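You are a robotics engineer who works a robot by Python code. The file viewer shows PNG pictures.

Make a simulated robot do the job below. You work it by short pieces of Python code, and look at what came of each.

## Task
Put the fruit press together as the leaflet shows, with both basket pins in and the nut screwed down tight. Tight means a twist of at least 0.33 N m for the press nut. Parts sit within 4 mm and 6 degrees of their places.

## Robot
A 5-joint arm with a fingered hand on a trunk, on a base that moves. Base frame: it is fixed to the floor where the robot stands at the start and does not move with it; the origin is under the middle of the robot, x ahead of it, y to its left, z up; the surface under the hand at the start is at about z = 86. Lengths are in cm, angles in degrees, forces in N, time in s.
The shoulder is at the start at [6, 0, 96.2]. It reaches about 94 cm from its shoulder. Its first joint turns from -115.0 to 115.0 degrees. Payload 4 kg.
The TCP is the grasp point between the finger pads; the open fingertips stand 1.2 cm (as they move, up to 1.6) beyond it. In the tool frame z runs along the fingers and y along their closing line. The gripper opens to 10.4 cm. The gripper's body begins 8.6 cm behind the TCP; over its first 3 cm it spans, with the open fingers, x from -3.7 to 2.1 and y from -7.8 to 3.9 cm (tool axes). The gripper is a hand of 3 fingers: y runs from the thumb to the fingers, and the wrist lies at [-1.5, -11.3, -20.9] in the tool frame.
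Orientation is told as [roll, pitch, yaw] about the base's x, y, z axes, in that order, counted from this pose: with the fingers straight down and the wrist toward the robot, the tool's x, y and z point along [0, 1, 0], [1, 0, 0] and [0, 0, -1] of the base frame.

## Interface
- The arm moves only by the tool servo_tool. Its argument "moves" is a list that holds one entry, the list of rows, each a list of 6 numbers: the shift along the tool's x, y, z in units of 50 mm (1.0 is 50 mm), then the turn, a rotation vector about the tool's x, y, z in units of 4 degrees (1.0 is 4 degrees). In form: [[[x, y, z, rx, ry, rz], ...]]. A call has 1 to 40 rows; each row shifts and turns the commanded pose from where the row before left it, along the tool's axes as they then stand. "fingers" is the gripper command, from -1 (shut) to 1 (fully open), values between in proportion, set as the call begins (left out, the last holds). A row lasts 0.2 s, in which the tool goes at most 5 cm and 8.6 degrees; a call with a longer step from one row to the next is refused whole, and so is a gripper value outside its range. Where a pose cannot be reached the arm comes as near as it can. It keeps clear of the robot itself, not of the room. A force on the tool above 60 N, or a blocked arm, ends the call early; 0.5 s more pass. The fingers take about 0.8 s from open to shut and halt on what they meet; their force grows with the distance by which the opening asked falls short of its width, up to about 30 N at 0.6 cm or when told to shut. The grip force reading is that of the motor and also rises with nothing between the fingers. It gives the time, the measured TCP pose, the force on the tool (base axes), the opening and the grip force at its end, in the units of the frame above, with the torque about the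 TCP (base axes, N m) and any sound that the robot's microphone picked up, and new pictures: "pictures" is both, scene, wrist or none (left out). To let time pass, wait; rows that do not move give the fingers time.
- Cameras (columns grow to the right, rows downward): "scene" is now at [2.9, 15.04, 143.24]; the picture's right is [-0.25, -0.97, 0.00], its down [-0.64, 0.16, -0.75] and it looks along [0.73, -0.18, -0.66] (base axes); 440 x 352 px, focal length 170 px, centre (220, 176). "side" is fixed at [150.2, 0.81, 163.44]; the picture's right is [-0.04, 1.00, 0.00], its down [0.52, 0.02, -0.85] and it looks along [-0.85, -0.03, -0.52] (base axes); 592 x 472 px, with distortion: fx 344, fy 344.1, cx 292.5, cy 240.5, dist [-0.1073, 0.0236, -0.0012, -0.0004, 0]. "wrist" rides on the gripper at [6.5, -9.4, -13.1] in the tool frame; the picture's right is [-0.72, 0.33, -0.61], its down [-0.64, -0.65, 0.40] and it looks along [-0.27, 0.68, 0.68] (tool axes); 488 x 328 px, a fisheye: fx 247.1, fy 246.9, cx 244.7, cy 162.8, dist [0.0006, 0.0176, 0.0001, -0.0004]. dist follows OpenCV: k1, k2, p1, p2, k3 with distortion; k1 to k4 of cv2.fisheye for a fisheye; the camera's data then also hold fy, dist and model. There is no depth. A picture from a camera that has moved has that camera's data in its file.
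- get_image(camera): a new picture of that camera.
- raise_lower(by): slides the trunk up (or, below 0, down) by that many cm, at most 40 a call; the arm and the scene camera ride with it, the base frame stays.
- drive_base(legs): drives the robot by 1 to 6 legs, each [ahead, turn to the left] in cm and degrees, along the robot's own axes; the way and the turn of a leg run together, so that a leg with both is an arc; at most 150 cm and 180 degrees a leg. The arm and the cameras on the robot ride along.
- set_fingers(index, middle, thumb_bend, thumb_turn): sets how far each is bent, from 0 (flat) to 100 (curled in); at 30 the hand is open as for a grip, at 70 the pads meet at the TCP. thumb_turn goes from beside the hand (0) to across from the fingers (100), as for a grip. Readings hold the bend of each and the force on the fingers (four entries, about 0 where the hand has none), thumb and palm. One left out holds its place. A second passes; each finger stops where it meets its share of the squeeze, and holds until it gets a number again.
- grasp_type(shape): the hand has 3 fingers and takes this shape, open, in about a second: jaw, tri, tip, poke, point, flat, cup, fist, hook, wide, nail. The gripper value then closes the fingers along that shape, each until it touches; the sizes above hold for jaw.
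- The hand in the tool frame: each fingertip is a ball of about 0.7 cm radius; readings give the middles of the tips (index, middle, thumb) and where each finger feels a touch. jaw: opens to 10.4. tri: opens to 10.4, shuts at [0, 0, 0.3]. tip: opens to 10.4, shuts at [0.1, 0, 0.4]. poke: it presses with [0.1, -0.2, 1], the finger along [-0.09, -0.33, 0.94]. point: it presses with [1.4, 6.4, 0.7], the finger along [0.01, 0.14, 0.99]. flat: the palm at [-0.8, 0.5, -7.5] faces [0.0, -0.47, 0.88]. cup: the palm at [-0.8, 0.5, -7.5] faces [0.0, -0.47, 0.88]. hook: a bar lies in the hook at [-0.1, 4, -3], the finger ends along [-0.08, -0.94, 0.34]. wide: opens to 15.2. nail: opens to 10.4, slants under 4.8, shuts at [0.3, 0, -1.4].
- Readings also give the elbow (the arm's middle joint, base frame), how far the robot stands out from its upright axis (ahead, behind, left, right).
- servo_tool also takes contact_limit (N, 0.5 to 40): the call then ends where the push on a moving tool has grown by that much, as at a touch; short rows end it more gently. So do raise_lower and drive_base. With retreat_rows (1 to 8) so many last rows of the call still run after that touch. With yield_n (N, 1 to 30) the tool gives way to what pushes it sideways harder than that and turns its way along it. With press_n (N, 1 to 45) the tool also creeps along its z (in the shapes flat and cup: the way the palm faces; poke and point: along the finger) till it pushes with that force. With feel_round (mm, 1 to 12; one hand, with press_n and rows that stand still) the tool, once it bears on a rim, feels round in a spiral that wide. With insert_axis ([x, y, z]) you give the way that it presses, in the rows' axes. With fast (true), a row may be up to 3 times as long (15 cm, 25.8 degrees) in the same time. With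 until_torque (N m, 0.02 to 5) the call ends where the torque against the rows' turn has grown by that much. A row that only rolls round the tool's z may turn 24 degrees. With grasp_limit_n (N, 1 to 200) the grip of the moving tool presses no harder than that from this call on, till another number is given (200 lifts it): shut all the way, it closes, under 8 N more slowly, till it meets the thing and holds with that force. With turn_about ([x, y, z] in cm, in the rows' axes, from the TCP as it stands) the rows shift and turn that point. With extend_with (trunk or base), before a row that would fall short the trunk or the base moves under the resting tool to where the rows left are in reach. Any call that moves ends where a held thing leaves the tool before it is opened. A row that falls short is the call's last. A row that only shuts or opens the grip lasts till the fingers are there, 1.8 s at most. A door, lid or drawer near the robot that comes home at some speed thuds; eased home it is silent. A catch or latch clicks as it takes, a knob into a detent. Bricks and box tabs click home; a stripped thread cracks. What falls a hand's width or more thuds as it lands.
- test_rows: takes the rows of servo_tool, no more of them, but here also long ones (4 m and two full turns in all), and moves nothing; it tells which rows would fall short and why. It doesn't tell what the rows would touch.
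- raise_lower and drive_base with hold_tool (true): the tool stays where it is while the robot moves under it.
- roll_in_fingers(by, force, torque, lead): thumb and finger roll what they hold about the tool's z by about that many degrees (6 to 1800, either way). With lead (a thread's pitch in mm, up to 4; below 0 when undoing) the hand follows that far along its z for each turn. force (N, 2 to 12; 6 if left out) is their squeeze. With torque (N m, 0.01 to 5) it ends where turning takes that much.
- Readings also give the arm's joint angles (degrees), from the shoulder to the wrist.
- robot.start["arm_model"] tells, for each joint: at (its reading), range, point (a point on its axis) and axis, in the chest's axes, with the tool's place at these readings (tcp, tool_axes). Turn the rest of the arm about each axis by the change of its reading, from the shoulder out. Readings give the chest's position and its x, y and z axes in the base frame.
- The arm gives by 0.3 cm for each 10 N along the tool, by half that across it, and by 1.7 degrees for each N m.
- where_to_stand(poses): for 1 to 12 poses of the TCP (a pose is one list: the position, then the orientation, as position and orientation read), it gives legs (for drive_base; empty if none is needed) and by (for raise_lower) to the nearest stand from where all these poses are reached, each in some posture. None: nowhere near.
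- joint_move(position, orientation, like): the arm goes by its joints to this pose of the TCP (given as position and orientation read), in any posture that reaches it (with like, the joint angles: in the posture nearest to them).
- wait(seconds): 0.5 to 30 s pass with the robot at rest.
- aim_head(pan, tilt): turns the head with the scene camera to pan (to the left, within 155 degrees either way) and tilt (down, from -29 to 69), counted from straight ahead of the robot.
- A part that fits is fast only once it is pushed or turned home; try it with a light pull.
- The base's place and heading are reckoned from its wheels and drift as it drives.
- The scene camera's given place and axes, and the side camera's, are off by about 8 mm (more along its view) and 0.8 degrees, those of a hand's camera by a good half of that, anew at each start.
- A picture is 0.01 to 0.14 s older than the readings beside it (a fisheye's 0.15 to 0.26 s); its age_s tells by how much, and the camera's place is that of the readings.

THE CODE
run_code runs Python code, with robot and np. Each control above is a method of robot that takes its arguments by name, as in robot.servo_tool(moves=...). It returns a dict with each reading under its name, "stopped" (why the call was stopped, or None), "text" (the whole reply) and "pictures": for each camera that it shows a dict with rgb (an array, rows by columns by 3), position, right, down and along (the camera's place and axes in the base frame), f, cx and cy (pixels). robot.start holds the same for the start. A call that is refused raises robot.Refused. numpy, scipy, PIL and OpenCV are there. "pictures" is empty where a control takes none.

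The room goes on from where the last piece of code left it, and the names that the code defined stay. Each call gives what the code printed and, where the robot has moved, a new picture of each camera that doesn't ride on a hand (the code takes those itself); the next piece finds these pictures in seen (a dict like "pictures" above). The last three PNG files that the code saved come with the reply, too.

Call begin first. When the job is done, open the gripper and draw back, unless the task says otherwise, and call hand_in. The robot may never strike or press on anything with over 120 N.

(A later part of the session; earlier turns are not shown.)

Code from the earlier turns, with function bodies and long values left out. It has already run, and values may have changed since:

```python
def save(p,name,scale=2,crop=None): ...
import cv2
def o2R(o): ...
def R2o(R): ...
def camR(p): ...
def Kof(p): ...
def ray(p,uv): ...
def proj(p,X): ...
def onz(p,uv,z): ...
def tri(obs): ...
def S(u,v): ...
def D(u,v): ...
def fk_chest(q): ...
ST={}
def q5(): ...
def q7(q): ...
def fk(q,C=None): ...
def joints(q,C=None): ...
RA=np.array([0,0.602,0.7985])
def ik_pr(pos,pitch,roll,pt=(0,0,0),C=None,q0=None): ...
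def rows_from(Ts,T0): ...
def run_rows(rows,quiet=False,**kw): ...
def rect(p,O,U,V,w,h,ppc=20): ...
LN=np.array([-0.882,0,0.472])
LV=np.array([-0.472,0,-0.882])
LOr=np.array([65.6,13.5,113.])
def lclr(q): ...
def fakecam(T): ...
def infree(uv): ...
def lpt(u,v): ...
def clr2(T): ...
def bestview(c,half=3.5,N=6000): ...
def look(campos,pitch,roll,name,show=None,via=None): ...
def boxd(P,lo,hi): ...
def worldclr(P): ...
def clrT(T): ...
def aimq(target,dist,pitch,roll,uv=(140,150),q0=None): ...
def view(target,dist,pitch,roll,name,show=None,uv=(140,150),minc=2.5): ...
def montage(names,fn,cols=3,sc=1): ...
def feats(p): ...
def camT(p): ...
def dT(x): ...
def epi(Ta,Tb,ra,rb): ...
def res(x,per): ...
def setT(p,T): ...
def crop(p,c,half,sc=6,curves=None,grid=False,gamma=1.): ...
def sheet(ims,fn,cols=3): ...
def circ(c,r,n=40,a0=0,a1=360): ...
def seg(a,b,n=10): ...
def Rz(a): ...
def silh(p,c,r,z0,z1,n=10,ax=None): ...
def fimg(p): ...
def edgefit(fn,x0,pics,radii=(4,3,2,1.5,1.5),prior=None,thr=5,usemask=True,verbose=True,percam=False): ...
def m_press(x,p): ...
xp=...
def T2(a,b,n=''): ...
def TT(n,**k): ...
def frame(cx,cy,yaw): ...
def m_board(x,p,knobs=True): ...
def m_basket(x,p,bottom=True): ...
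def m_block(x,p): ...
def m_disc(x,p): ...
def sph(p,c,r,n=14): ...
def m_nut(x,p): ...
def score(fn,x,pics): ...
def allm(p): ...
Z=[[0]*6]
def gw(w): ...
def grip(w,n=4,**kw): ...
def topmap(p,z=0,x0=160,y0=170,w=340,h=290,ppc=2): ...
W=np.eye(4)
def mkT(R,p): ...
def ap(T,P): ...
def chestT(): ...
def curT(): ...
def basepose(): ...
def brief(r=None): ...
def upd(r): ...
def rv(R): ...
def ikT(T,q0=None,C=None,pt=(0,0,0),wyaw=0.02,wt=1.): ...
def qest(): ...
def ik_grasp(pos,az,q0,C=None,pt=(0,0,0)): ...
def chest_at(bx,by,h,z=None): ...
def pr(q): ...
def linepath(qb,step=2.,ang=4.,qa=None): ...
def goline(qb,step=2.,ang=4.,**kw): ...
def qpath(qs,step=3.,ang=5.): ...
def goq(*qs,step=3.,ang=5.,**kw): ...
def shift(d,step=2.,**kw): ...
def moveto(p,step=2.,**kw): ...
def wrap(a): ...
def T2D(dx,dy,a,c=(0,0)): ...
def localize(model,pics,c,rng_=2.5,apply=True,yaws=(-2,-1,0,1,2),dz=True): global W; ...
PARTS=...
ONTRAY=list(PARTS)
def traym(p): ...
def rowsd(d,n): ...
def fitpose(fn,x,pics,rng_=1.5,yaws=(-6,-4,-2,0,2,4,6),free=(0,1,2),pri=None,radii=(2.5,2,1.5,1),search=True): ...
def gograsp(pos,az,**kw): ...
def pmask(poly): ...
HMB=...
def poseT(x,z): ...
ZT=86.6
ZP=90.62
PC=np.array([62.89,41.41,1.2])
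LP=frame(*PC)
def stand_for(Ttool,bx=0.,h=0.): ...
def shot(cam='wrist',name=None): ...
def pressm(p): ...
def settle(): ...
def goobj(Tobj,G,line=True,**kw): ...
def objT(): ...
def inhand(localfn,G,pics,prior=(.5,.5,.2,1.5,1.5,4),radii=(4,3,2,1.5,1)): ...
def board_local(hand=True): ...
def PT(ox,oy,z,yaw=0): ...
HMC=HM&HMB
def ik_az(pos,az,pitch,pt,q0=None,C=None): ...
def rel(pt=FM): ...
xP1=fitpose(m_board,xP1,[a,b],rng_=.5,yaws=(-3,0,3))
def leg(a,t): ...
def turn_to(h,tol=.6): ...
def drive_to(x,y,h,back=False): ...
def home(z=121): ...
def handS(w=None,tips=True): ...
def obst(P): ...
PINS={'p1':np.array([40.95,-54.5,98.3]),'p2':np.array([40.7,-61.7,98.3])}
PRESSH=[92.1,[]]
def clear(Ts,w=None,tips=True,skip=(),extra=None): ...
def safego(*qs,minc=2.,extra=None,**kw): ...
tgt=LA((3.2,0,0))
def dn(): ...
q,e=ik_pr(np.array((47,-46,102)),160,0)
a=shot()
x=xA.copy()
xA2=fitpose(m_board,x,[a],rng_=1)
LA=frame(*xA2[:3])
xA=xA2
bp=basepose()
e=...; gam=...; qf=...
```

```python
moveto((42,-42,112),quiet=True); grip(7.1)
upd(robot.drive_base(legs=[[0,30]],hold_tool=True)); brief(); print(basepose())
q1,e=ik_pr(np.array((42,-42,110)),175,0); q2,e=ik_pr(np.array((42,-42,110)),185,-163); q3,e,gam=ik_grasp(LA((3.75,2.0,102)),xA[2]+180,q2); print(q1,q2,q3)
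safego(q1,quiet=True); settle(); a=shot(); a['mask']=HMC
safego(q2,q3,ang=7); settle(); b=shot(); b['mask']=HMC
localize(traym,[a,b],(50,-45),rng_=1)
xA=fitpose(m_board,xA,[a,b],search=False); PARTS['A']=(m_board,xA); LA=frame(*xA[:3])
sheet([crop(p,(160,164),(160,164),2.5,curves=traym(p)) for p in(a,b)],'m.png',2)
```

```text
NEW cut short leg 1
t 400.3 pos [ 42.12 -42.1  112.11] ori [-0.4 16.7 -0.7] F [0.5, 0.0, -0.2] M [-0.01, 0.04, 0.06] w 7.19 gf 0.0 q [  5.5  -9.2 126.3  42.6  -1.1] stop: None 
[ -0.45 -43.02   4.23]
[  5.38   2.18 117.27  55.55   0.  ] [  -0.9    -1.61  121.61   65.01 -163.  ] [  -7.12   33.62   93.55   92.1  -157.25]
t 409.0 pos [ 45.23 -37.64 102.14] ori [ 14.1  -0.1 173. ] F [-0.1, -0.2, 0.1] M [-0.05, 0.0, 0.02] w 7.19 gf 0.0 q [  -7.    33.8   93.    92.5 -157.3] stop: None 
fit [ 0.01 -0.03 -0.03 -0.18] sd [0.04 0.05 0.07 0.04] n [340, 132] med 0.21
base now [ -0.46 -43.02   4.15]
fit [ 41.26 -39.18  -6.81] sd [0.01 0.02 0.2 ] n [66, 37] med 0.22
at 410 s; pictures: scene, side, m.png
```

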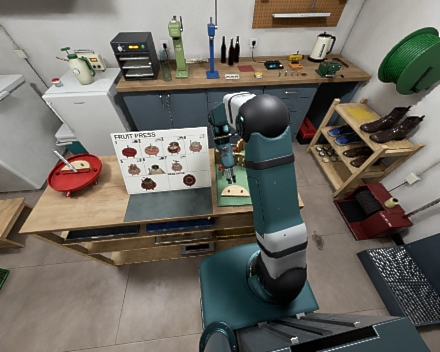

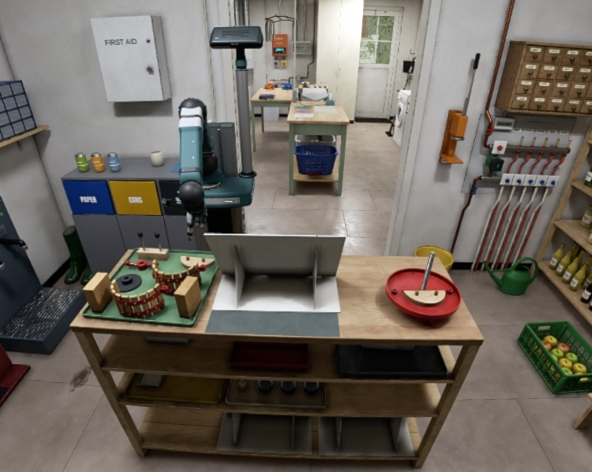

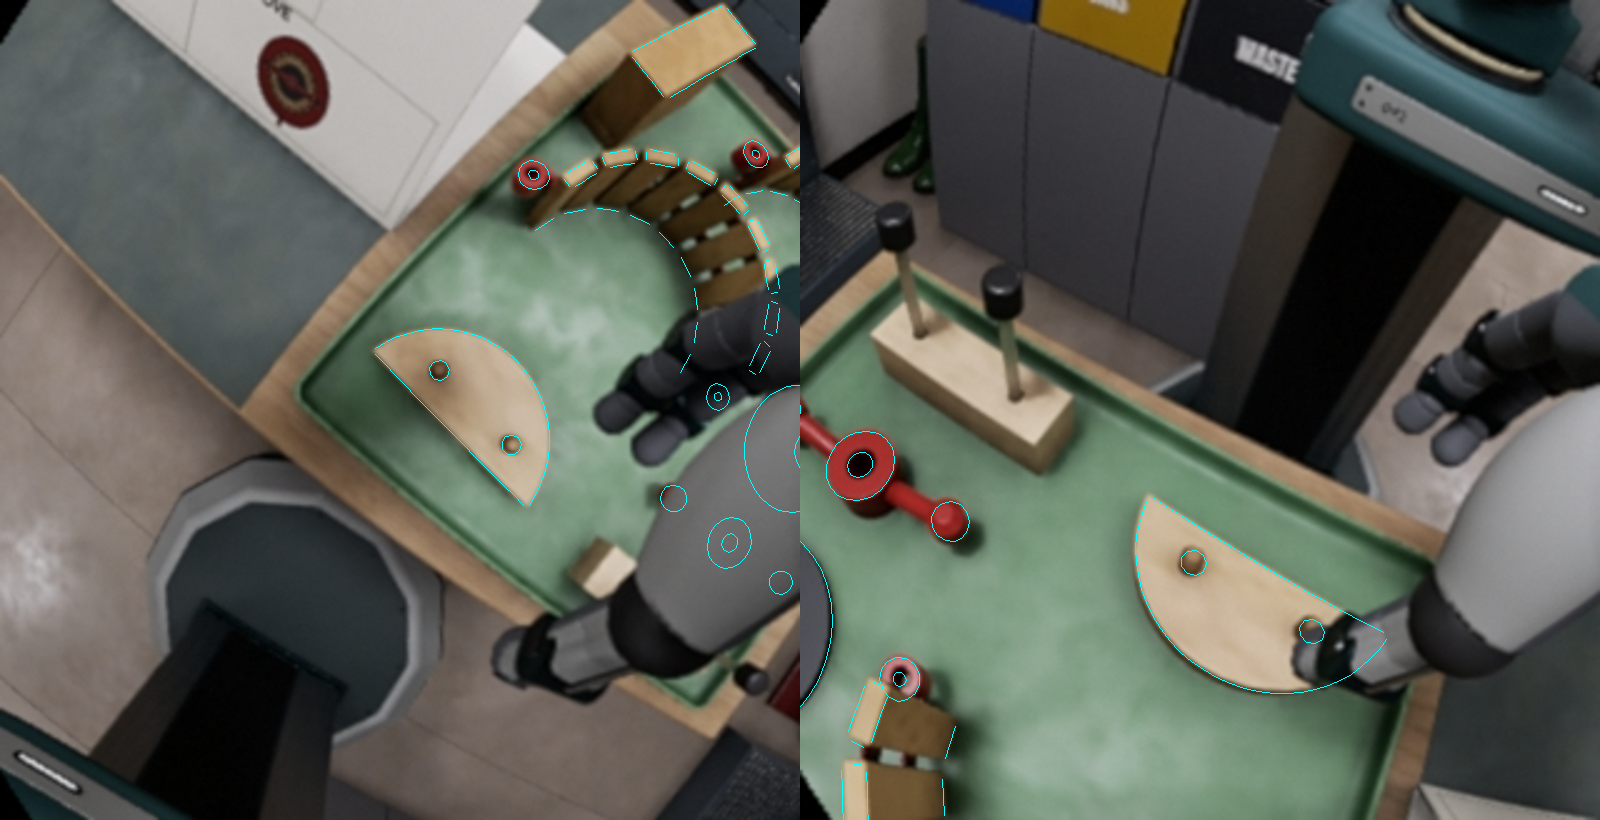

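```python
moveto((43,-42,113),quiet=True); leg(0,27); print(basepose())
q3,e,gam=ik_grasp(LA((3.75,2.0,106)),xA[2]+180,qest()+[27,0,0,0,0]); print(q3,gam); safego(q3); settle(); b=shot(); b['mask']=HMC
gograsp(LA((3.75,2.0,96)),xA[2]+180); settle(); a=shot(); a['mask']=HMC
localize(traym,[a,b],(45,-45),rng_=1)
xA=fitpose(m_board,xA,[a,b],search=False); PARTS['A']=(m_board,xA); LA=frame(*xA[:3])
qf,e,gam=ik_grasp(LA((3.75,2.0,88)),xA[2]+180,qest()); print(qf,gam,clear(linepath(qf)))
sheet([crop(p,(160,164),(160,164),2.5,curves=traym(p)) for p in(a,b)],'m.png',2)
```

```text
[ -0.22 -42.95  30.35]
[  23.72   30.43   90.89   96.97 -162.67] 10.634987561688579
t 415.1 pos [ 45.13 -37.69 105.99] ori [ 10.7   0.  173. ] F [-0.2, -0.5, 0.9] M [-0.02, 0.01, -0.02] w 7.19 gf 0.0 q [  23.8   30.5   90.7   97.  -162.7] stop: None 
t 417.4 pos [ 45.21 -37.58  95.9 ] ori [ 10.7  -0.1 173.2] F [0.7, -0.6, -0.5] M [-0.01, 0.0, 0.0] w 7.19 gf 0.0 q [  23.6   39.4   94.3   84.6 -162.6] stop: None 
fit [-0.08 -0.11  0.27 -0.03] sd [0.04 0.04 0.07 0.04] n [86, 153] med 0.23
base now [ -0.13 -42.63  30.08]
fit [ 41.28 -39.19  -6.91] sd [0.01 0.02 0.22] n [46, 54] med 0.3
[  23.86   48.17   93.95   76.1  -163.11] 10.352489125475852 {'table': 0.0, 'leaf': 2.1, 'K1': 3.1}
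at 418 s; pictures: scene, side, m.png
```

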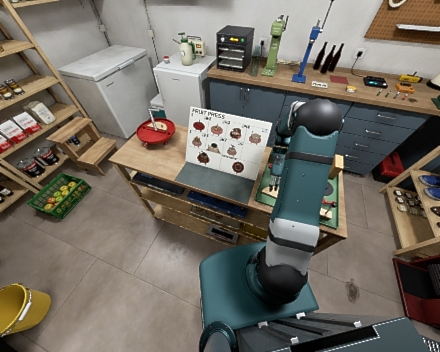

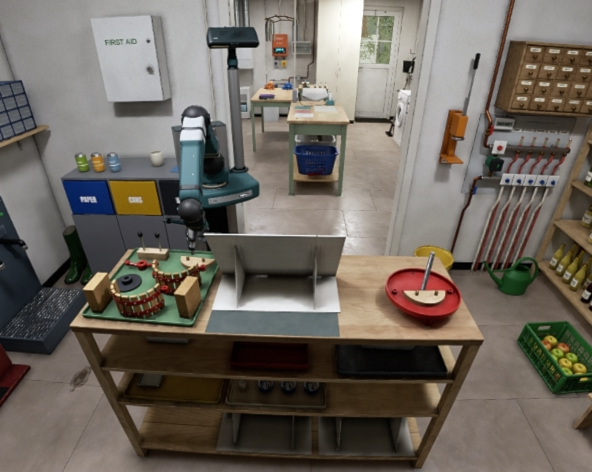

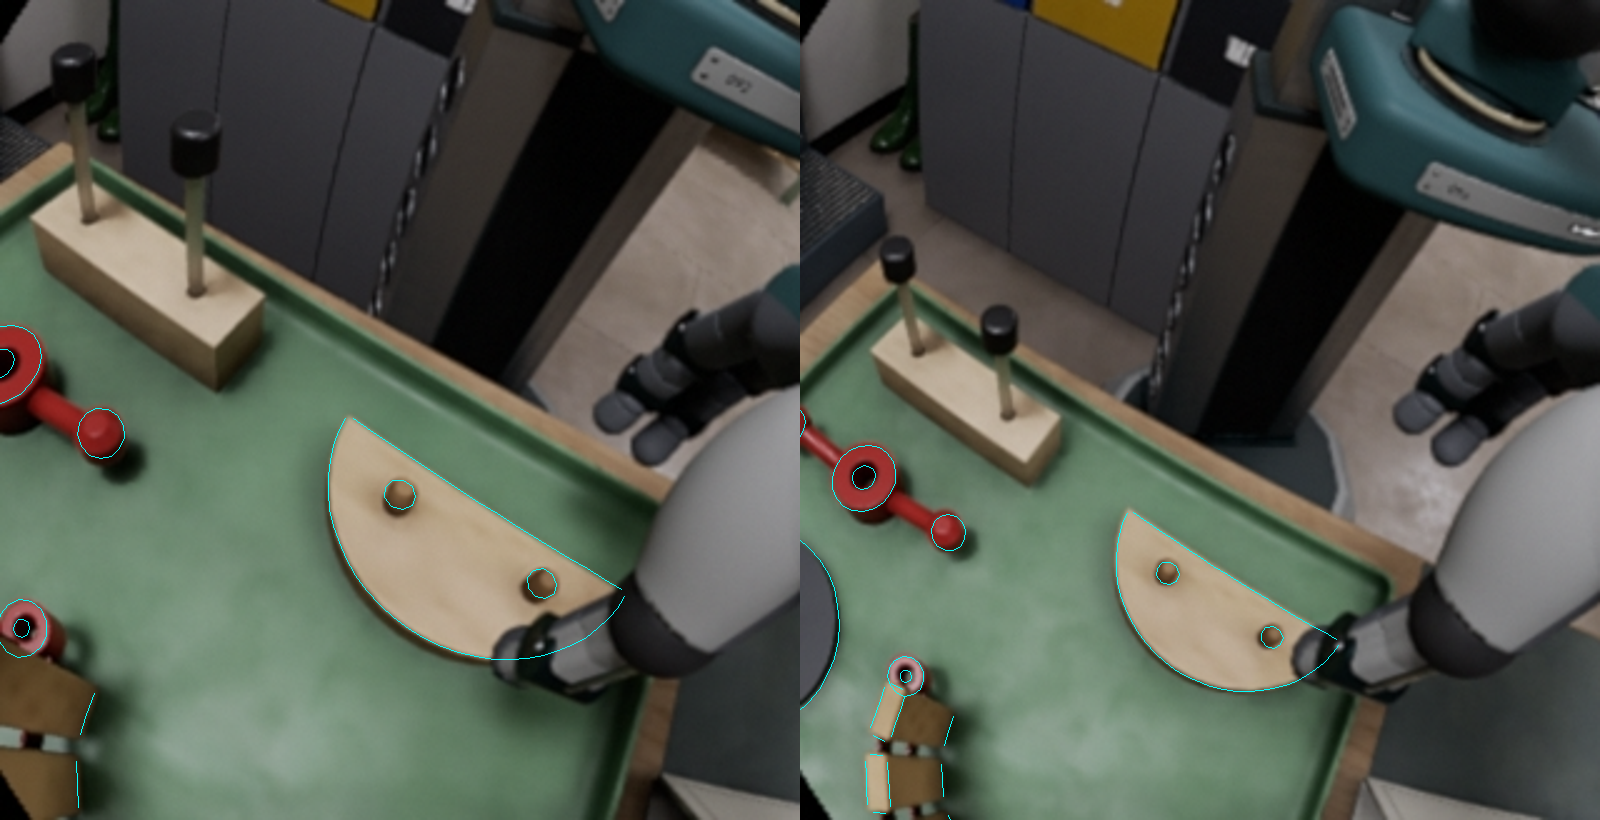

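```python
gograsp(LA((3.8,1.8,90.2)),xA[2]+180,contact_limit=4)
gograsp(LA((3.8,1.8,87.5)),xA[2]+180,step=.2,contact_limit=2.5); print(ST['finger forces'],ST.get('touch'))
assert curT()[2,3]<88.3
run_rows(rowsd((0,0,.15),2),quiet=True)
upd(robot.servo_tool(moves=[Z*8],fingers=-1,grasp_limit_n=14)); brief(); print(ST['finger forces'],ST['fingertips'],ST['touch'])
a=shot(); a['mask']=HMB
xg=fitpose(lambda x,p:m_board(x,p,False),xA,[a],rng_=.5,yaws=(-2,0,2)); G=np.linalg.inv(a['tcp'])@poseT(xg,ZT)
run_rows(rowsd((0,0,2),4)); upd(robot.wait(seconds=2)); brief(); print(ST['finger forces'],ST['fingertips'],ST['touch'])
b=shot()
sheet([crop(p,(170,190),(150,120),3,curves=[ap(p['tcp']@G,c) for c in board_local()[:2]]) for p in(a,b)],'m.png',2)
```

```text
t 420.6 pos [ 44.97 -37.86  90.05] ori [ 10.1  -0.2 173.2] F [0.2, -0.3, -0.5] M [0.02, 0.04, 0.02] w 7.19 gf 0.0 q [  24.2   45.5   94.6   78.4 -163.7] stop: None 
NEW stopped in row 13 the force on the tool changed by as much as was asked; the commanded pose now lies on the row's line, as far along as the tool got
t 423.9 pos [ 45.51 -37.79  87.86] ori [  9.9   0.1 173.1] F [0.6, 0.3, 1.6] M [0.0, 0.03, 0.01] w 7.18 gf 0.1 q [  24.3   48.4   93.4   76.2 -163.8] stop: stopped in row 13: the force on the tool changed by as much as was asked; the commanded pose now lies on the row's line, as far along as the tool got 
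[0.1, 0.8, 0.0, 0.0, 0.1, 0.0] [None, [-1.58, 4.3, 1.17], None]
t 427.8 pos [ 45.48 -37.84  88.01] ori [  9.9   0.2 173.1] F [-0.7, 1.1, -1.3] M [0.02, 0.03, 0.0] w 5.2 gf 13.7 q [  24.3   48.2   93.7   76.1 -163.9] stop: None 
[8.9, 5.0, 0.1, 0.0, 13.0, 0.0] [[0.58, 3.19, 0.46], [-1.1, 3.35, 0.36], [0.02, -3.53, 0.32]] [[0.74, 2.85, 0.34], [-1.13, 2.83, 0.4], [0.11, -3.03, 0.21]]
fit [ 41.46 -39.19  -8.77] sd [0.02 0.02 0.31] n [25] med 0.08
t 428.9 pos [ 45.39 -37.97  90.01] ori [  9.8   0.2 173.1] F [-0.7, 0.1, -1.1] M [0.02, 0.0, 0.03] w 5.04 gf 13.9 q [  24.4   45.7   94.2   77.9 -163.9] stop: None 
t 430.9 pos [ 45.41 -37.98  90.05] ori [  9.8   0.2 173.1] F [0.5, 0.1, -0.7] M [0.03, -0.01, -0.01] w 5.03 gf 14.0 q [  24.4   45.7   94.2   78.  -163.9] stop: None 
[9.2, 4.2, 0.0, 0.1, 13.4, 0.0] [[0.62, 3.17, 0.41], [-1.15, 3.13, 0.41], [-0.05, -3.43, 0.31]] [[0.67, 2.82, 0.4], [-1.11, 2.61, 0.46], [0.09, -3.0, 0.3]]
at 431 s; pictures: scene, side, m.png
```

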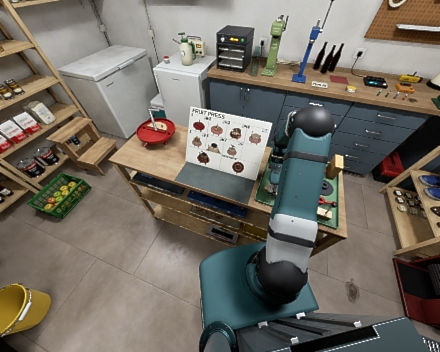

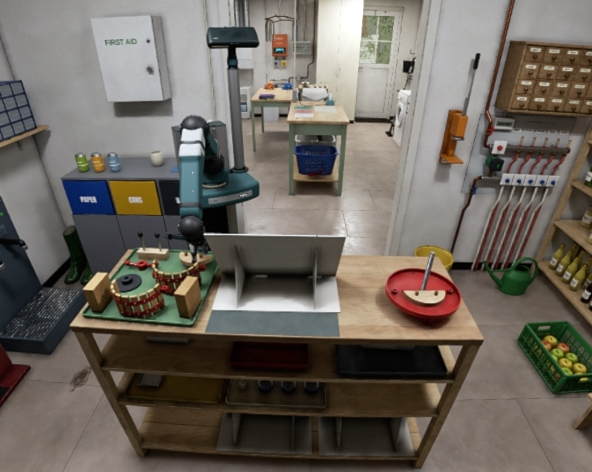

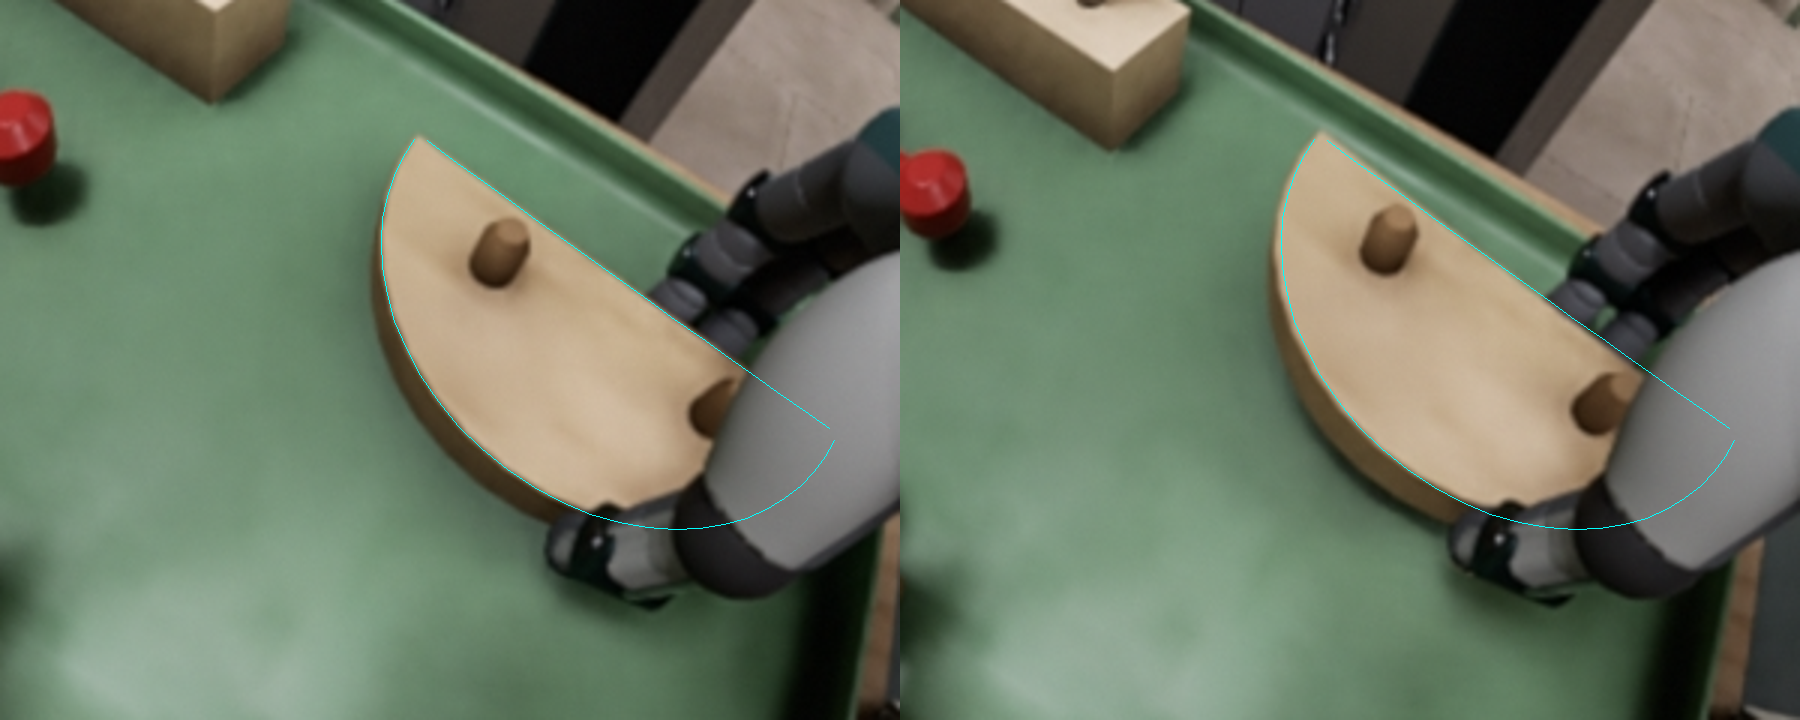

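```python
ONTRAY.remove('A')
CMD=[None]
def rowT(r): return dT(np.r_[np.array(r[:3])*5,np.array(r[3:])*4])
def run_rows(rows,quiet=False,**kw):
    C=np.linalg.inv(W)@curT() if CMD[0] is None else CMD[0]
    for i in range(0,len(rows),40):
        r=upd(robot.servo_tool(moves=[rows[i:i+40]],**kw))
        if r['stopped']: break
    for x in rows: C=C@rowT(x)
    CMD[0]=None if (r['stopped'] or 'press_n' in kw or 'yield_n' in kw) else C
    if not quiet:
        brief(r)
        if CMD[0] is not None: D=curT()@np.linalg.inv(W@C); print('   meas-cmd',curT()[:3,3]-(W@C)[:3,3],rv(D[:3,:3]))
    return r
def cmdT(): return curT() if CMD[0] is None else W@CMD[0]
def qest(): return ikT(cmdT(),wyaw=1)[0]
def goq(*qs,step=3.,ang=5.,**kw): return run_rows(rows_from(qpath(qs,step,ang),cmdT()),**kw)
def goline(qb,step=2.,ang=4.,**kw): return run_rows(rows_from(linepath(qb,step,ang),cmdT()),**kw)
def shift(d,step=2.,**kw):
    T=cmdT().copy(); T[:3,3]+=d; q,e=ikT(T,qest()); assert e[0]<.2 and e[1]<1,(q,e); return goline(q,step=step,**kw)
def moveto(p,step=2.,**kw): return shift(np.array(p,float)-cmdT()[:3,3],step,**kw)
_leg=leg
def leg(a,t): CMD[0]=None; _leg(a,t)
def objS(pts,r=.3): return np.c_[ap(G,pts),np.full(len(pts),r)]
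BP=np.vstack([circ((0,0,z),7,12,-83,83) for z in(0,1.6)])
shift((0,0,8)); moveto((42,-42,107))
q1,e=ik_pr(np.array((42,-42,108)),185,-163); q2,e=ik_pr(np.array((42,-42,108)),175,16); q3,e=ik_pr(np.array((46,-42,110)),142,16)
print(clear(qpath([q1,q2,q3]),extra=objS(BP)))
safego(q1,extra=objS(BP),ang=4); safego(q2,extra=objS(BP),ang=5); safego(q3,extra=objS(BP),ang=4); settle(); brief(); print(curT()[:3,3]-cmdT()[:3,3])
b=shot(); b['mask']=HMB
G=inhand(lambda:board_local()[:2],G,[b]); print(rv(objT()[:3,:3]@Rz(180)))
sheet([crop(p,(170,190),(150,120),3,curves=[ap(p['tcp']@G,c) for c in board_local()[:2]]) for p in(b,)],'m.png',2)
```

```text
t 432.4 pos [ 45.28 -37.83  98.14] ori [  9.9   0.2 173.2] F [0.2, 0.1, -1.0] M [-0.01, -0.02, -0.04] w 5.03 gf 14.2 q [  24.2   37.    94.2   86.7 -163.8] stop: None 
   meas-cmd [-0.13  0.15  0.09] [-0.1   0.01  0.  ]
t 434.0 pos [ 42.04 -41.9  107.1 ] ori [ 10.1   0.2 167.4] F [0.2, -0.3, 0.5] M [0.02, -0.02, 0.04] w 5.03 gf 13.8 q [  29.8   24.4   98.4   95.1 -163.4] stop: None 
   meas-cmd [0.04 0.1  0.1 ] [-0.3   0.07 -0.13]
{}
t 436.2 pos [ 42.04 -41.86 107.95] ori [  1.8  32.2 164.6] F [0.0, -0.8, -0.9] M [0.05, -0.02, 0.02] w 4.98 gf 14.3 q [  29.8    1.4  121.8   62.  -162.9] stop: None 
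   meas-cmd [ 0.04  0.14 -0.05] [-0.06  0.02  0.2 ]
t 444.2 pos [ 42.13 -41.77 108.01] ori [  1.6  31.9 -22.1] F [-0.1, 0.0, -1.1] M [-0.01, -0.02, 0.0] w 4.93 gf 13.9 q [ 37.3   4.  118.6  52.2  16.1] stop: None 
   meas-cmd [0.12 0.23 0.01] [-0.13 -0.26  0.17]
t 447.2 pos [ 46.13 -41.79 109.99] ori [  9.6   0.2 -18.8] F [-0.5, -0.4, -0.2] M [-0.03, 0.01, 0.0] w 4.95 gf 14.4 q [ 36.7  -9.3 135.2  16.2  15.9] stop: None 
   meas-cmd [ 0.14  0.21 -0.01] [-0.13  0.16  0.4 ]
t 447.7 pos [ 46.09 -41.96 110.04] ori [  9.6   0.2 -18.8] F [-0.7, 0.7, 0.0] M [-0.01, 0.03, 0.03] w 5.0 gf 14.0 q [ 36.7  -9.3 135.2  16.4  15.8] stop: None 
[0.1  0.04 0.04]
fit [-0.08 -0.1  -0.14  3.17  0.34 -4.05] sd [0.13 0.05 0.11 0.7  1.05 0.74] n [26] med 0.22
[ -3.52   0.45 -24.71]
at 448 s; pictures: scene, side, m.png
```

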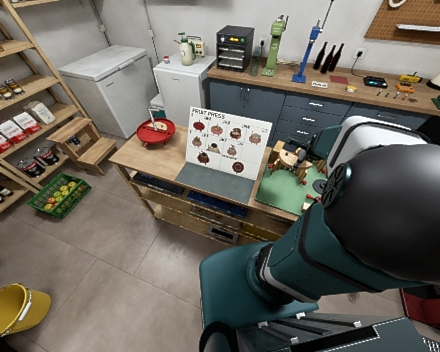

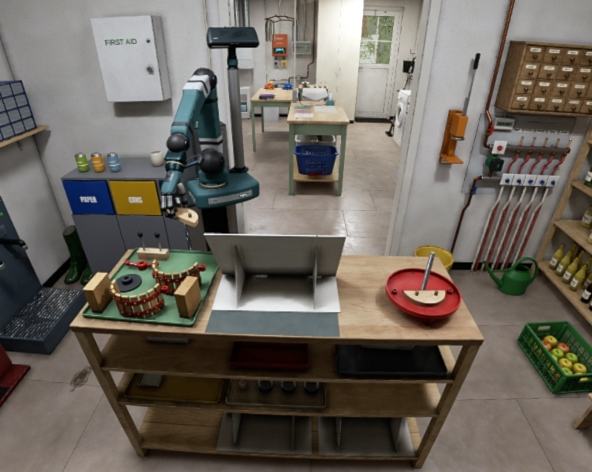

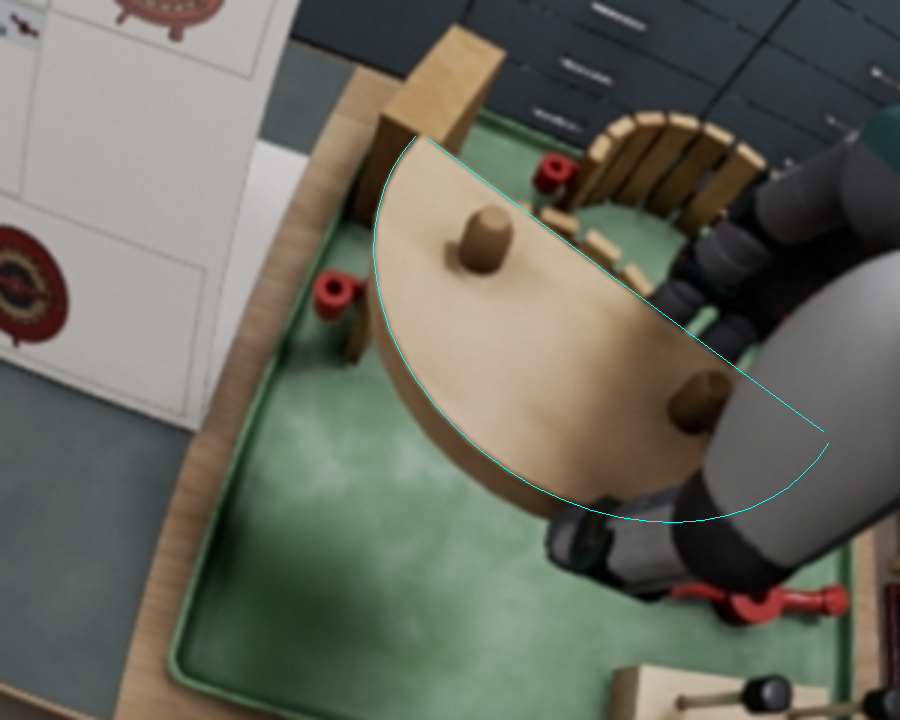

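```python
C=chestT(); moveto(ap(C,(47,3,0))*[1,1,0]+[0,0,121],quiet=True)
def stand_nat(Tobj,bx=-.5):
    return stand_for(Tobj@np.linalg.inv(G),bx)
st=stand_nat(PT(-2.6,-.5,ZP,180)); print(st)
drive_to(*st); brief()
moveto((46,st[1]+6,108),quiet=True); settle(); a=shot()
moveto((50,st[1]+8,116),quiet=True); moveto((68,39,117)); settle(); b=shot()
HMA=HMB.copy(); cv2.fillPoly(HMA,[np.array([(158,108),(138,145),(145,195),(200,245),(290,275),(260,180)])],0)
a['mask']=HMA;b['mask']=HMA
def pressm(p): return m_press(xp,p)[:10]+m_board(xP1,p)
localize(pressm,[a,b],PC[:2],rng_=3)
a['mask']=HMB;b['mask']=HMB
G=inhand(lambda:board_local()[:2],G,[a,b]); print(rv(objT()[:3,:3]@Rz(180)))
sheet([crop(p,(150,164),(150,164),3,curves=pressm(p)+[ap(p['tcp']@G,c) for c in board_local()[:2]]) for p in(a,b)],'m.png',2)
```

```text
Traceback (most recent call last):
  File "code48", line 22, in moveto
    def moveto(p,step=2.,**kw): return shift(np.array(p,float)-cmdT()[:3,3],step,**kw)
                                       ~~~~~^^^^^^^^^^^^^^^^^^^^^^^^^^^^^^^^^^^^^^^^^^
  File "code48", line 21, in shift
    T=cmdT().copy(); T[:3,3]+=d; q,e=ikT(T,qest()); assert e[0]<.2 and e[1]<1,(q,e); return goline(q,step=step,**kw)
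                                                                                            ~~~~~~^^^^^^^^^^^^^^^^^^
  File "code48", line 19, in goline
    def goline(qb,step=2.,ang=4.,**kw): return run_rows(rows_from(linepath(qb,step,ang),cmdT()),**kw)
                                                                  ~~~~~~~~^^^^^^^^^^^^^
  File "code23", line 49, in linepath
    q,e=ik_pr(A[:3,3]*(1-t)+B[:3,3]*t,a[0],a[1],q0=q); assert e<0.3,('line out of reach',q,e); out.append(fk(q))
                                                              ^^^^^
AssertionError: ('line out of reach', array([ 14.26, -18.  , 131.5 ,  28.51,  16.02]), np.float64(0.3272637991382835))
at 448 s; pictures: none, as the robot has not moved
```

```python
def carry(extra=None,z=121,r=49):
    q=qest(); pi,ro=pr(q); C=chestT()
    q2,e=ik_pr(ap(C,(r,1.5,0))*[1,1,0]+[0,0,z],pi,ro); assert e<.2,(q2,e); q1=q2.copy(); q1[0]=q[0]
    safego(q1,q2,extra=extra,quiet=True)
carry(objS(BP))
st=stand_for(PT(-2.6,-.5,ZP,180)@np.linalg.inv(G),-.5); print(st)
drive_to(*st); brief()
moveto((47,st[1]+6,108),quiet=True); settle(); a=shot()
moveto((52,st[1]+8,116),quiet=True); moveto((68,39,117)); settle(); b=shot()
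HMA=HMB.copy(); cv2.fillPoly(HMA,[np.array([(158,108),(138,145),(145,195),(200,245),(290,275),(260,180)])],0)
a['mask']=HMA;b['mask']=HMA
def pressm(p): return m_press(xp,p)[:10]+m_board(xP1,p)
localize(pressm,[a,b],PC[:2],rng_=3)
a['mask']=HMB;b['mask']=HMB
G=inhand(lambda:board_local()[:2],G,[a,b]); print(rv(objT()[:3,:3]@Rz(180)))
sheet([crop(p,(150,164),(150,164),3,curves=pressm(p)+[ap(p['tcp']@G,c) for c in board_local()[:2]]) for p in(a,b)],'m.png',2)
```

```text
(-0.5, np.float64(12.75739145083536), 0.0)
base [-0.75 11.86  1.08] t 462.2
t 462.2 pos [ 48.63  14.55 120.84] ori [  9.7   0.4 -12.4] F [0.4, -0.7, -0.9] M [0.01, -0.03, -0.01] w 4.9 gf 13.8 q [  0.7 -12.9 119.8  35.4  15.9] stop: None 
t 469.6 pos [ 68.    38.76 117.01] ori [9.4 0.4 8.9] F [-0.1, -0.6, -1.3] M [-0.01, -0.01, -0.01] w 4.88 gf 14.2 q [-20.1  30.6  71.7  40.   15.6] stop: None 
   meas-cmd [-0.   -0.24  0.01] [-0.31 -0.05  0.14]
fit [ 0.58 -0.94 -0.2   0.07] sd [0.05 0.05 0.11 0.04] n [211, 215] med 0.22
base now [-1.24 12.59  1.28]
fit [-0.08 -0.02 -0.11  2.08  0.12  1.02] sd [0.11 0.06 0.1  0.56 0.91 0.56] n [25, 27] med 0.19
[-5.7  -0.47  4.2 ]
at 470 s; pictures: scene, side, m.png
```

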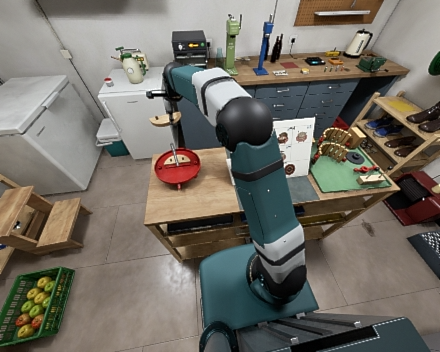

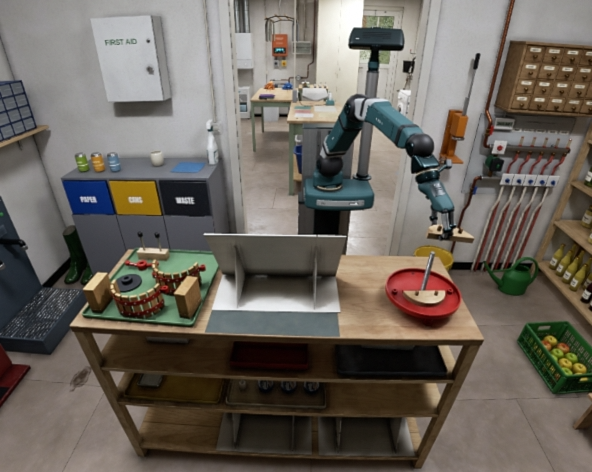

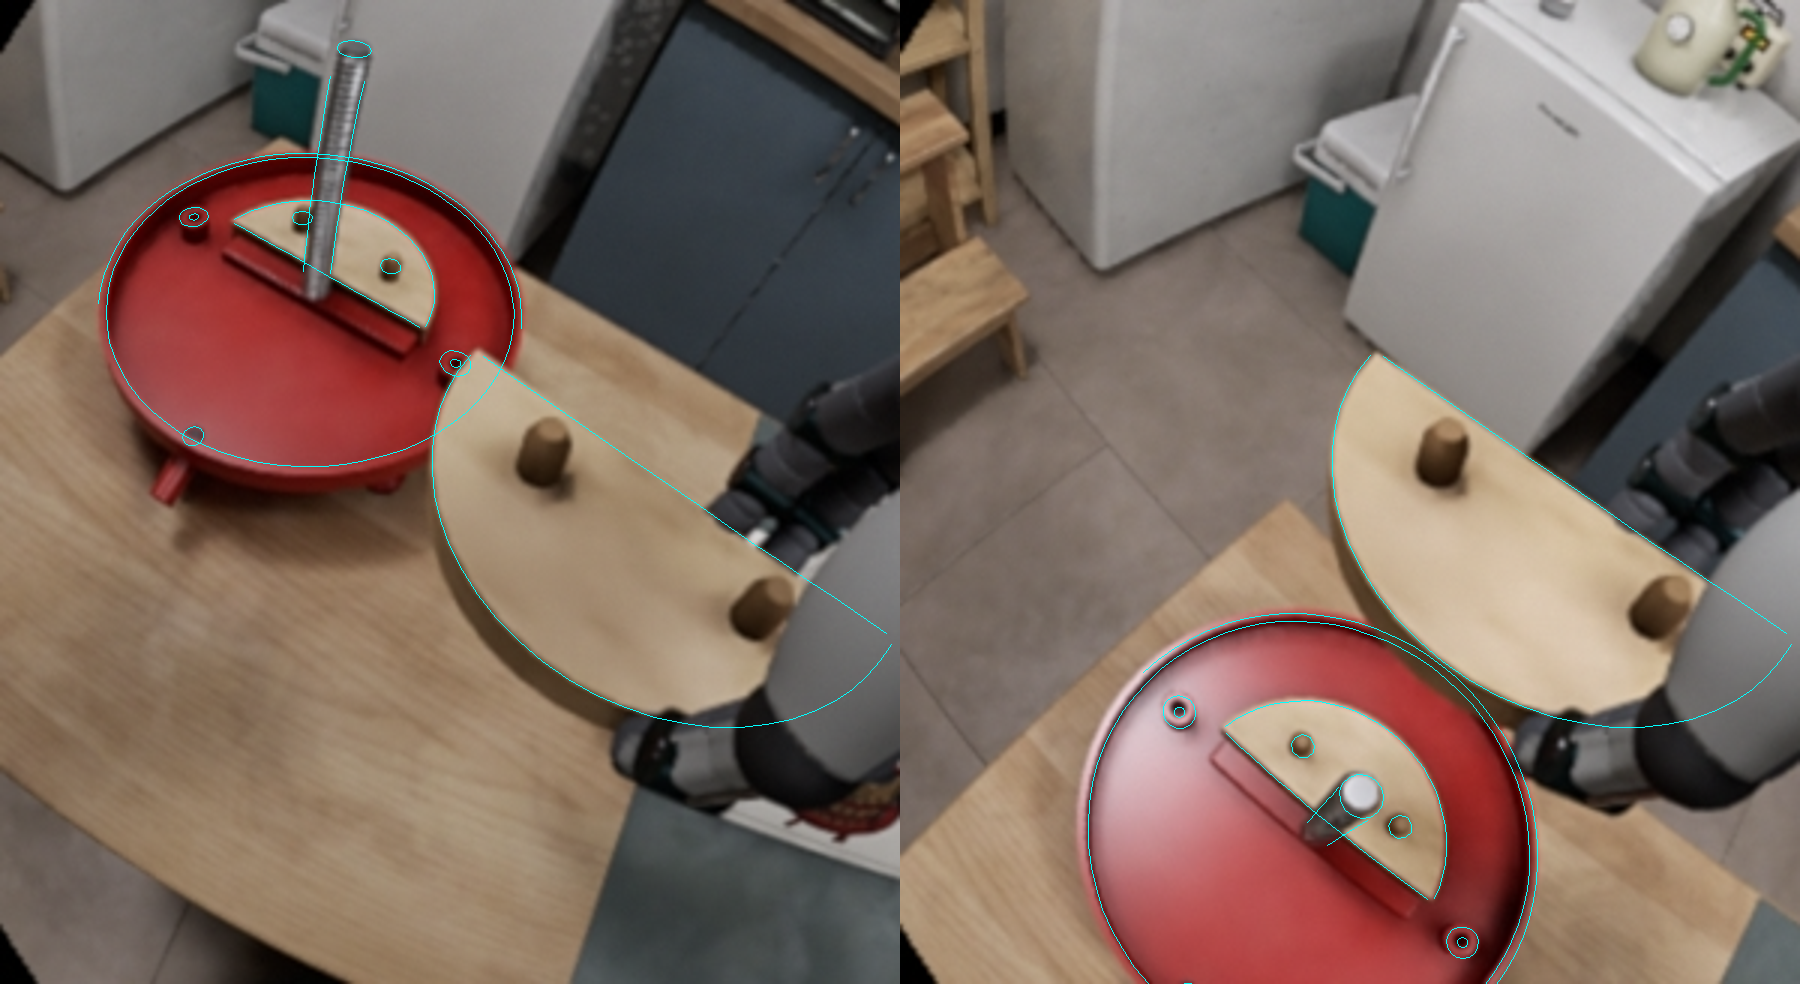

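```python
Tt=PT(-2.6,-.5,ZP+.3,180)@np.linalg.inv(G); q,e=ikT(Tt,qest()); print(q,e,R2o(fk(q)[:3,:3]),clear([mkT(np.eye(3),(0,0,z))@fk(q) for z in range(0,16,2)],6.4))
goobj(PT(-3.2,-.5,114,180),G); goobj(PT(-3.2,-.5,96,180),G,step=1,contact_limit=3); goobj(PT(-2.6,-.5,93.5,180),G,step=.5,contact_limit=3)
b=shot(); b['mask']=HMB; G=inhand(lambda:board_local()[:2],G,[b]); print((objT()[:3,3]-LP((0,0,0)))@Rz(PC[2]),rv(objT()[:3,:3]@Rz(180)))
sheet([crop(p,(180,164),(180,164),3,curves=pressm(p)+[ap(p['tcp']@G,c) for c in board_local()[:2]]) for p in(b,)],'m.png',2)
save(shot('side'),'d.png',6,(370,190,490,330))
```

```text
[-22.49  34.27 112.78  -6.57  24.34] [ 0.    0.   -1.51] [15.21  0.07  4.58] {'table': 4.4, 'spindle': 0.8, 'pan': -0.9}
t 471.7 pos [ 56.17  38.27 115.78] ori [15.   0.1  5. ] F [0.0, -0.4, -0.6] M [-0.02, 0.0, 0.03] w 4.89 gf 13.6 q [-22.5  11.2 103.2  26.1  23.9] stop: None 
   meas-cmd [ 0.13 -0.14  0.24] [-0.21  0.01  0.16]
t 479.2 pos [56.18 38.27 97.55] ori [14.8  0.2  4.9] F [-0.1, 0.7, -0.5] M [-0.06, 0.0, 0.01] w 4.88 gf 14.1 q [-22.5  27.1 113.6  -0.1  23.8] stop: None 
   meas-cmd [ 0.14 -0.14  0.01] [-0.42  0.1   0.05]
t 480.8 pos [56.55 38.26 95.16] ori [15.   0.2  4.7] F [-0.1, -0.9, 0.1] M [-0.01, -0.02, -0.02] w 4.87 gf 14.0 q [-22.3  30.8 113.   -3.2  24. ] stop: None 
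   meas-cmd [-0.09 -0.17  0.12] [-0.22  0.11  0.09]
fit [ 0.01 -0.01 -0.    1.04  0.59 -1.05] sd [0.12 0.07 0.11 0.59 1.03 0.59] n [27] med 0.11
[-2.65 -0.75 93.6 ] [-1.26 -0.47 -1.26]
at 481 s; pictures: scene, side, m.png, d.png
```

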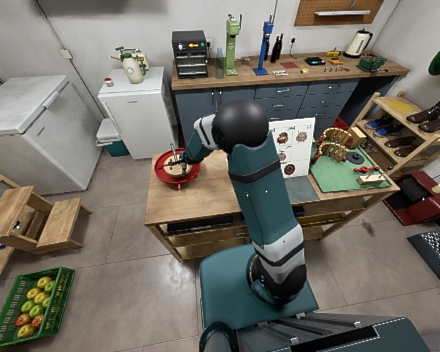

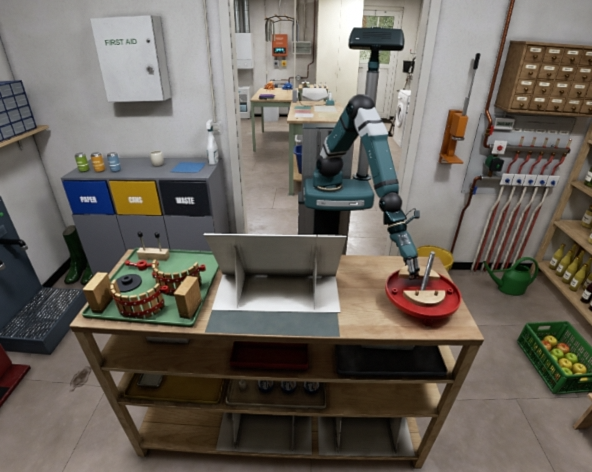

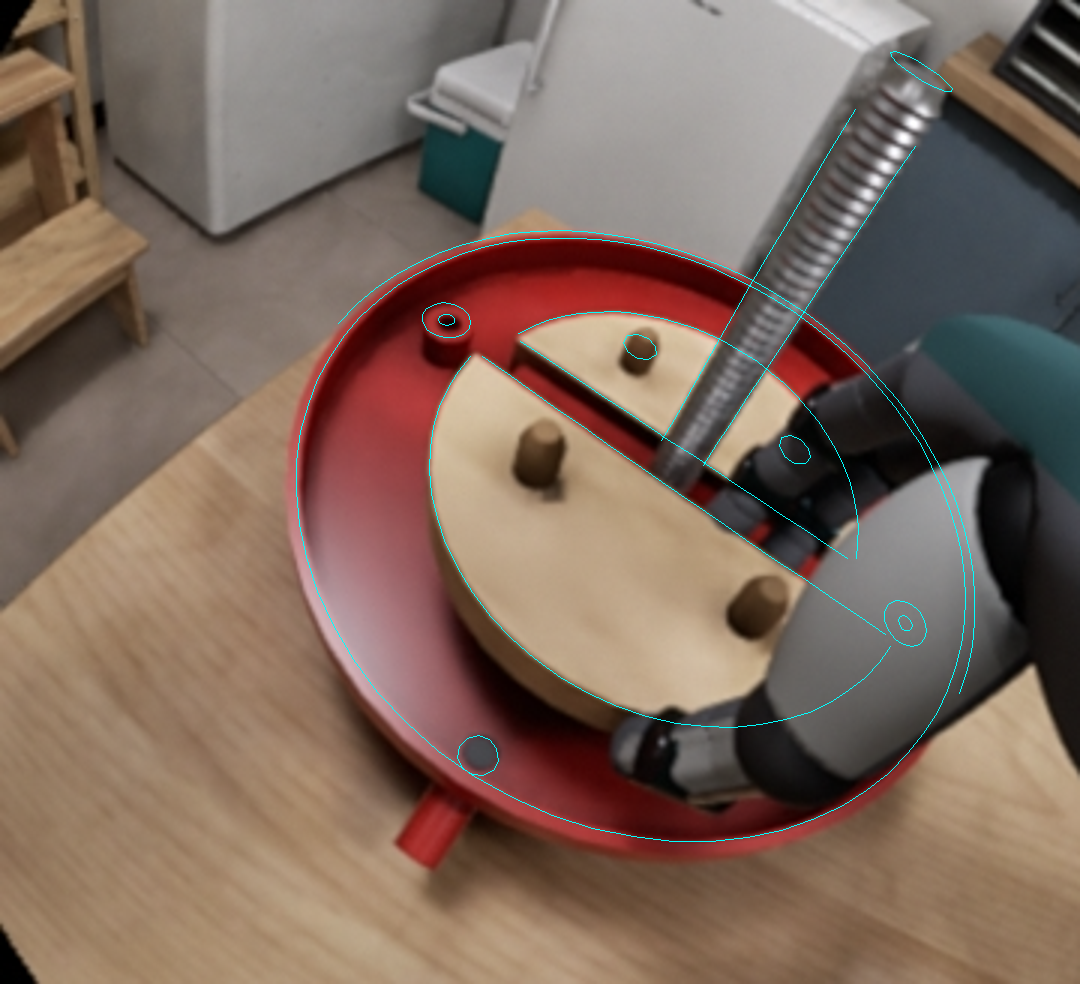

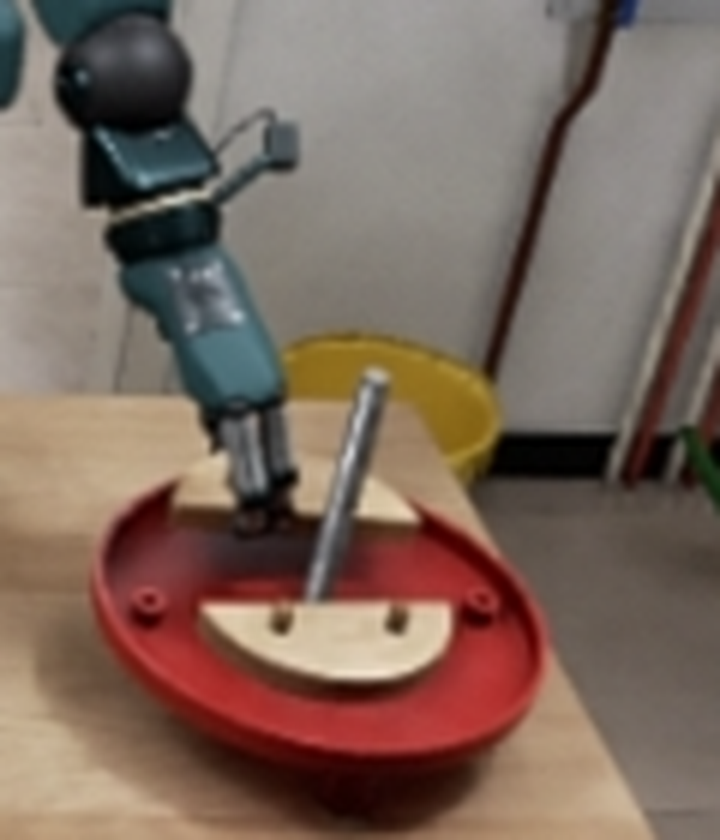

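```python
shift((0,.45,-1.8),step=.3,contact_limit=2.5)
run_rows(rowsd((0,0,-1.8),18),contact_limit=2.5); print((objT()[:3,3]-LP((0,0,0)))@Rz(PC[2]),ST['finger forces'],ST['touch'])
assert ST['stopped'] and objT()[2,3]<90.95
run_rows(rowsd((0,0,.06),1),quiet=True)
grip(6.4,6); brief(); print(ST['finger forces'])
shift((0,0,3),step=.5,contact_limit=4)
if not ST['stopped']: shift((-3,-2,10),step=1,contact_limit=5)
settle(); a=shot(); a['mask']=HMB
xP2=xP1.copy(); xP2[:3]=[*LP((-2.6,-.3,0))[:2],180]
xP2=fitpose(m_board,xP2,[a],rng_=.75,yaws=(-3,0,3)); print('rel',(xP2[:3]-PC)@Rz(PC[2]))
sheet([crop(p,(180,180),(150,140),3.5,curves=pressm(p)+m_board(xP2,p)) for p in(a,)],'m.png',2)
```

```text
t 482.6 pos [56.8  38.41 93.47] ori [15.1  0.1  4.8] F [-0.4, 0.3, -0.9] M [-0.03, 0.04, 0.04] w 4.87 gf 14.8 q [-22.5  33.1 112.7  -5.2  24.2] stop: None 
   meas-cmd [ 0.16 -0.47  0.23] [-0.11  0.02 -0.22]
NEW stopped in row 16 the force on the tool changed by as much as was asked; the commanded pose now lies on the row's line, as far along as the tool got
t 486.2 pos [56.6  38.63 92.13] ori [15.3  0.2  4.8] F [-1.0, 0.0, 0.6] M [0.02, -0.01, 0.0] w 4.88 gf 13.8 q [-22.6  35.  112.5  -7.   24.3] stop: stopped in row 16: the force on the tool changed by as much as was asked; the commanded pose now lies on the row's line, as far along as the tool got 
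[-2.6  -0.37 90.58] [9.3, 3.8, 0.0, 0.0, 12.7, 0.1] [[0.67, 2.78, 0.43], [-1.04, 2.61, 0.42], [0.14, -2.86, 0.29]]
t 488.7 pos [56.61 38.67 92.07] ori [15.2  0.2  4.8] F [-0.4, 0.4, -0.6] M [-0.02, 0.01, 0.0] w 6.43 gf 0.1 q [-22.6  34.8 112.6  -6.9  24.2] stop: None 
[0.0, 0.0, 0.0, 0.0, 0.0, 0.0]
t 490.5 pos [56.65 38.56 95.13] ori [15.2  0.3  4.8] F [-0.7, -0.1, 0.3] M [-0.01, -0.01, 0.0] w 6.43 gf 0.0 q [-22.6  31.  112.6  -3.   24.3] stop: None 
   meas-cmd [ 0.05 -0.07 -0.06] [-0.11  0.09  0.15]
t 495.2 pos [ 53.51  36.48 105.07] ori [14.8  0.   4.5] F [-0.4, 0.2, 0.0] M [0.0, -0.01, -0.01] w 6.43 gf 0.0 q [-21.9  14.7 117.5   8.3  23.8] stop: None 
   meas-cmd [-0.09 -0.14 -0.12] [-0.48 -0.24  0.5 ]
fit [ 60.33  41.05 177.48] sd [0.02 0.02 0.24] n [57] med 0.2
rel [ -2.57  -0.3  176.28]
at 496 s; pictures: scene, side, m.png
```

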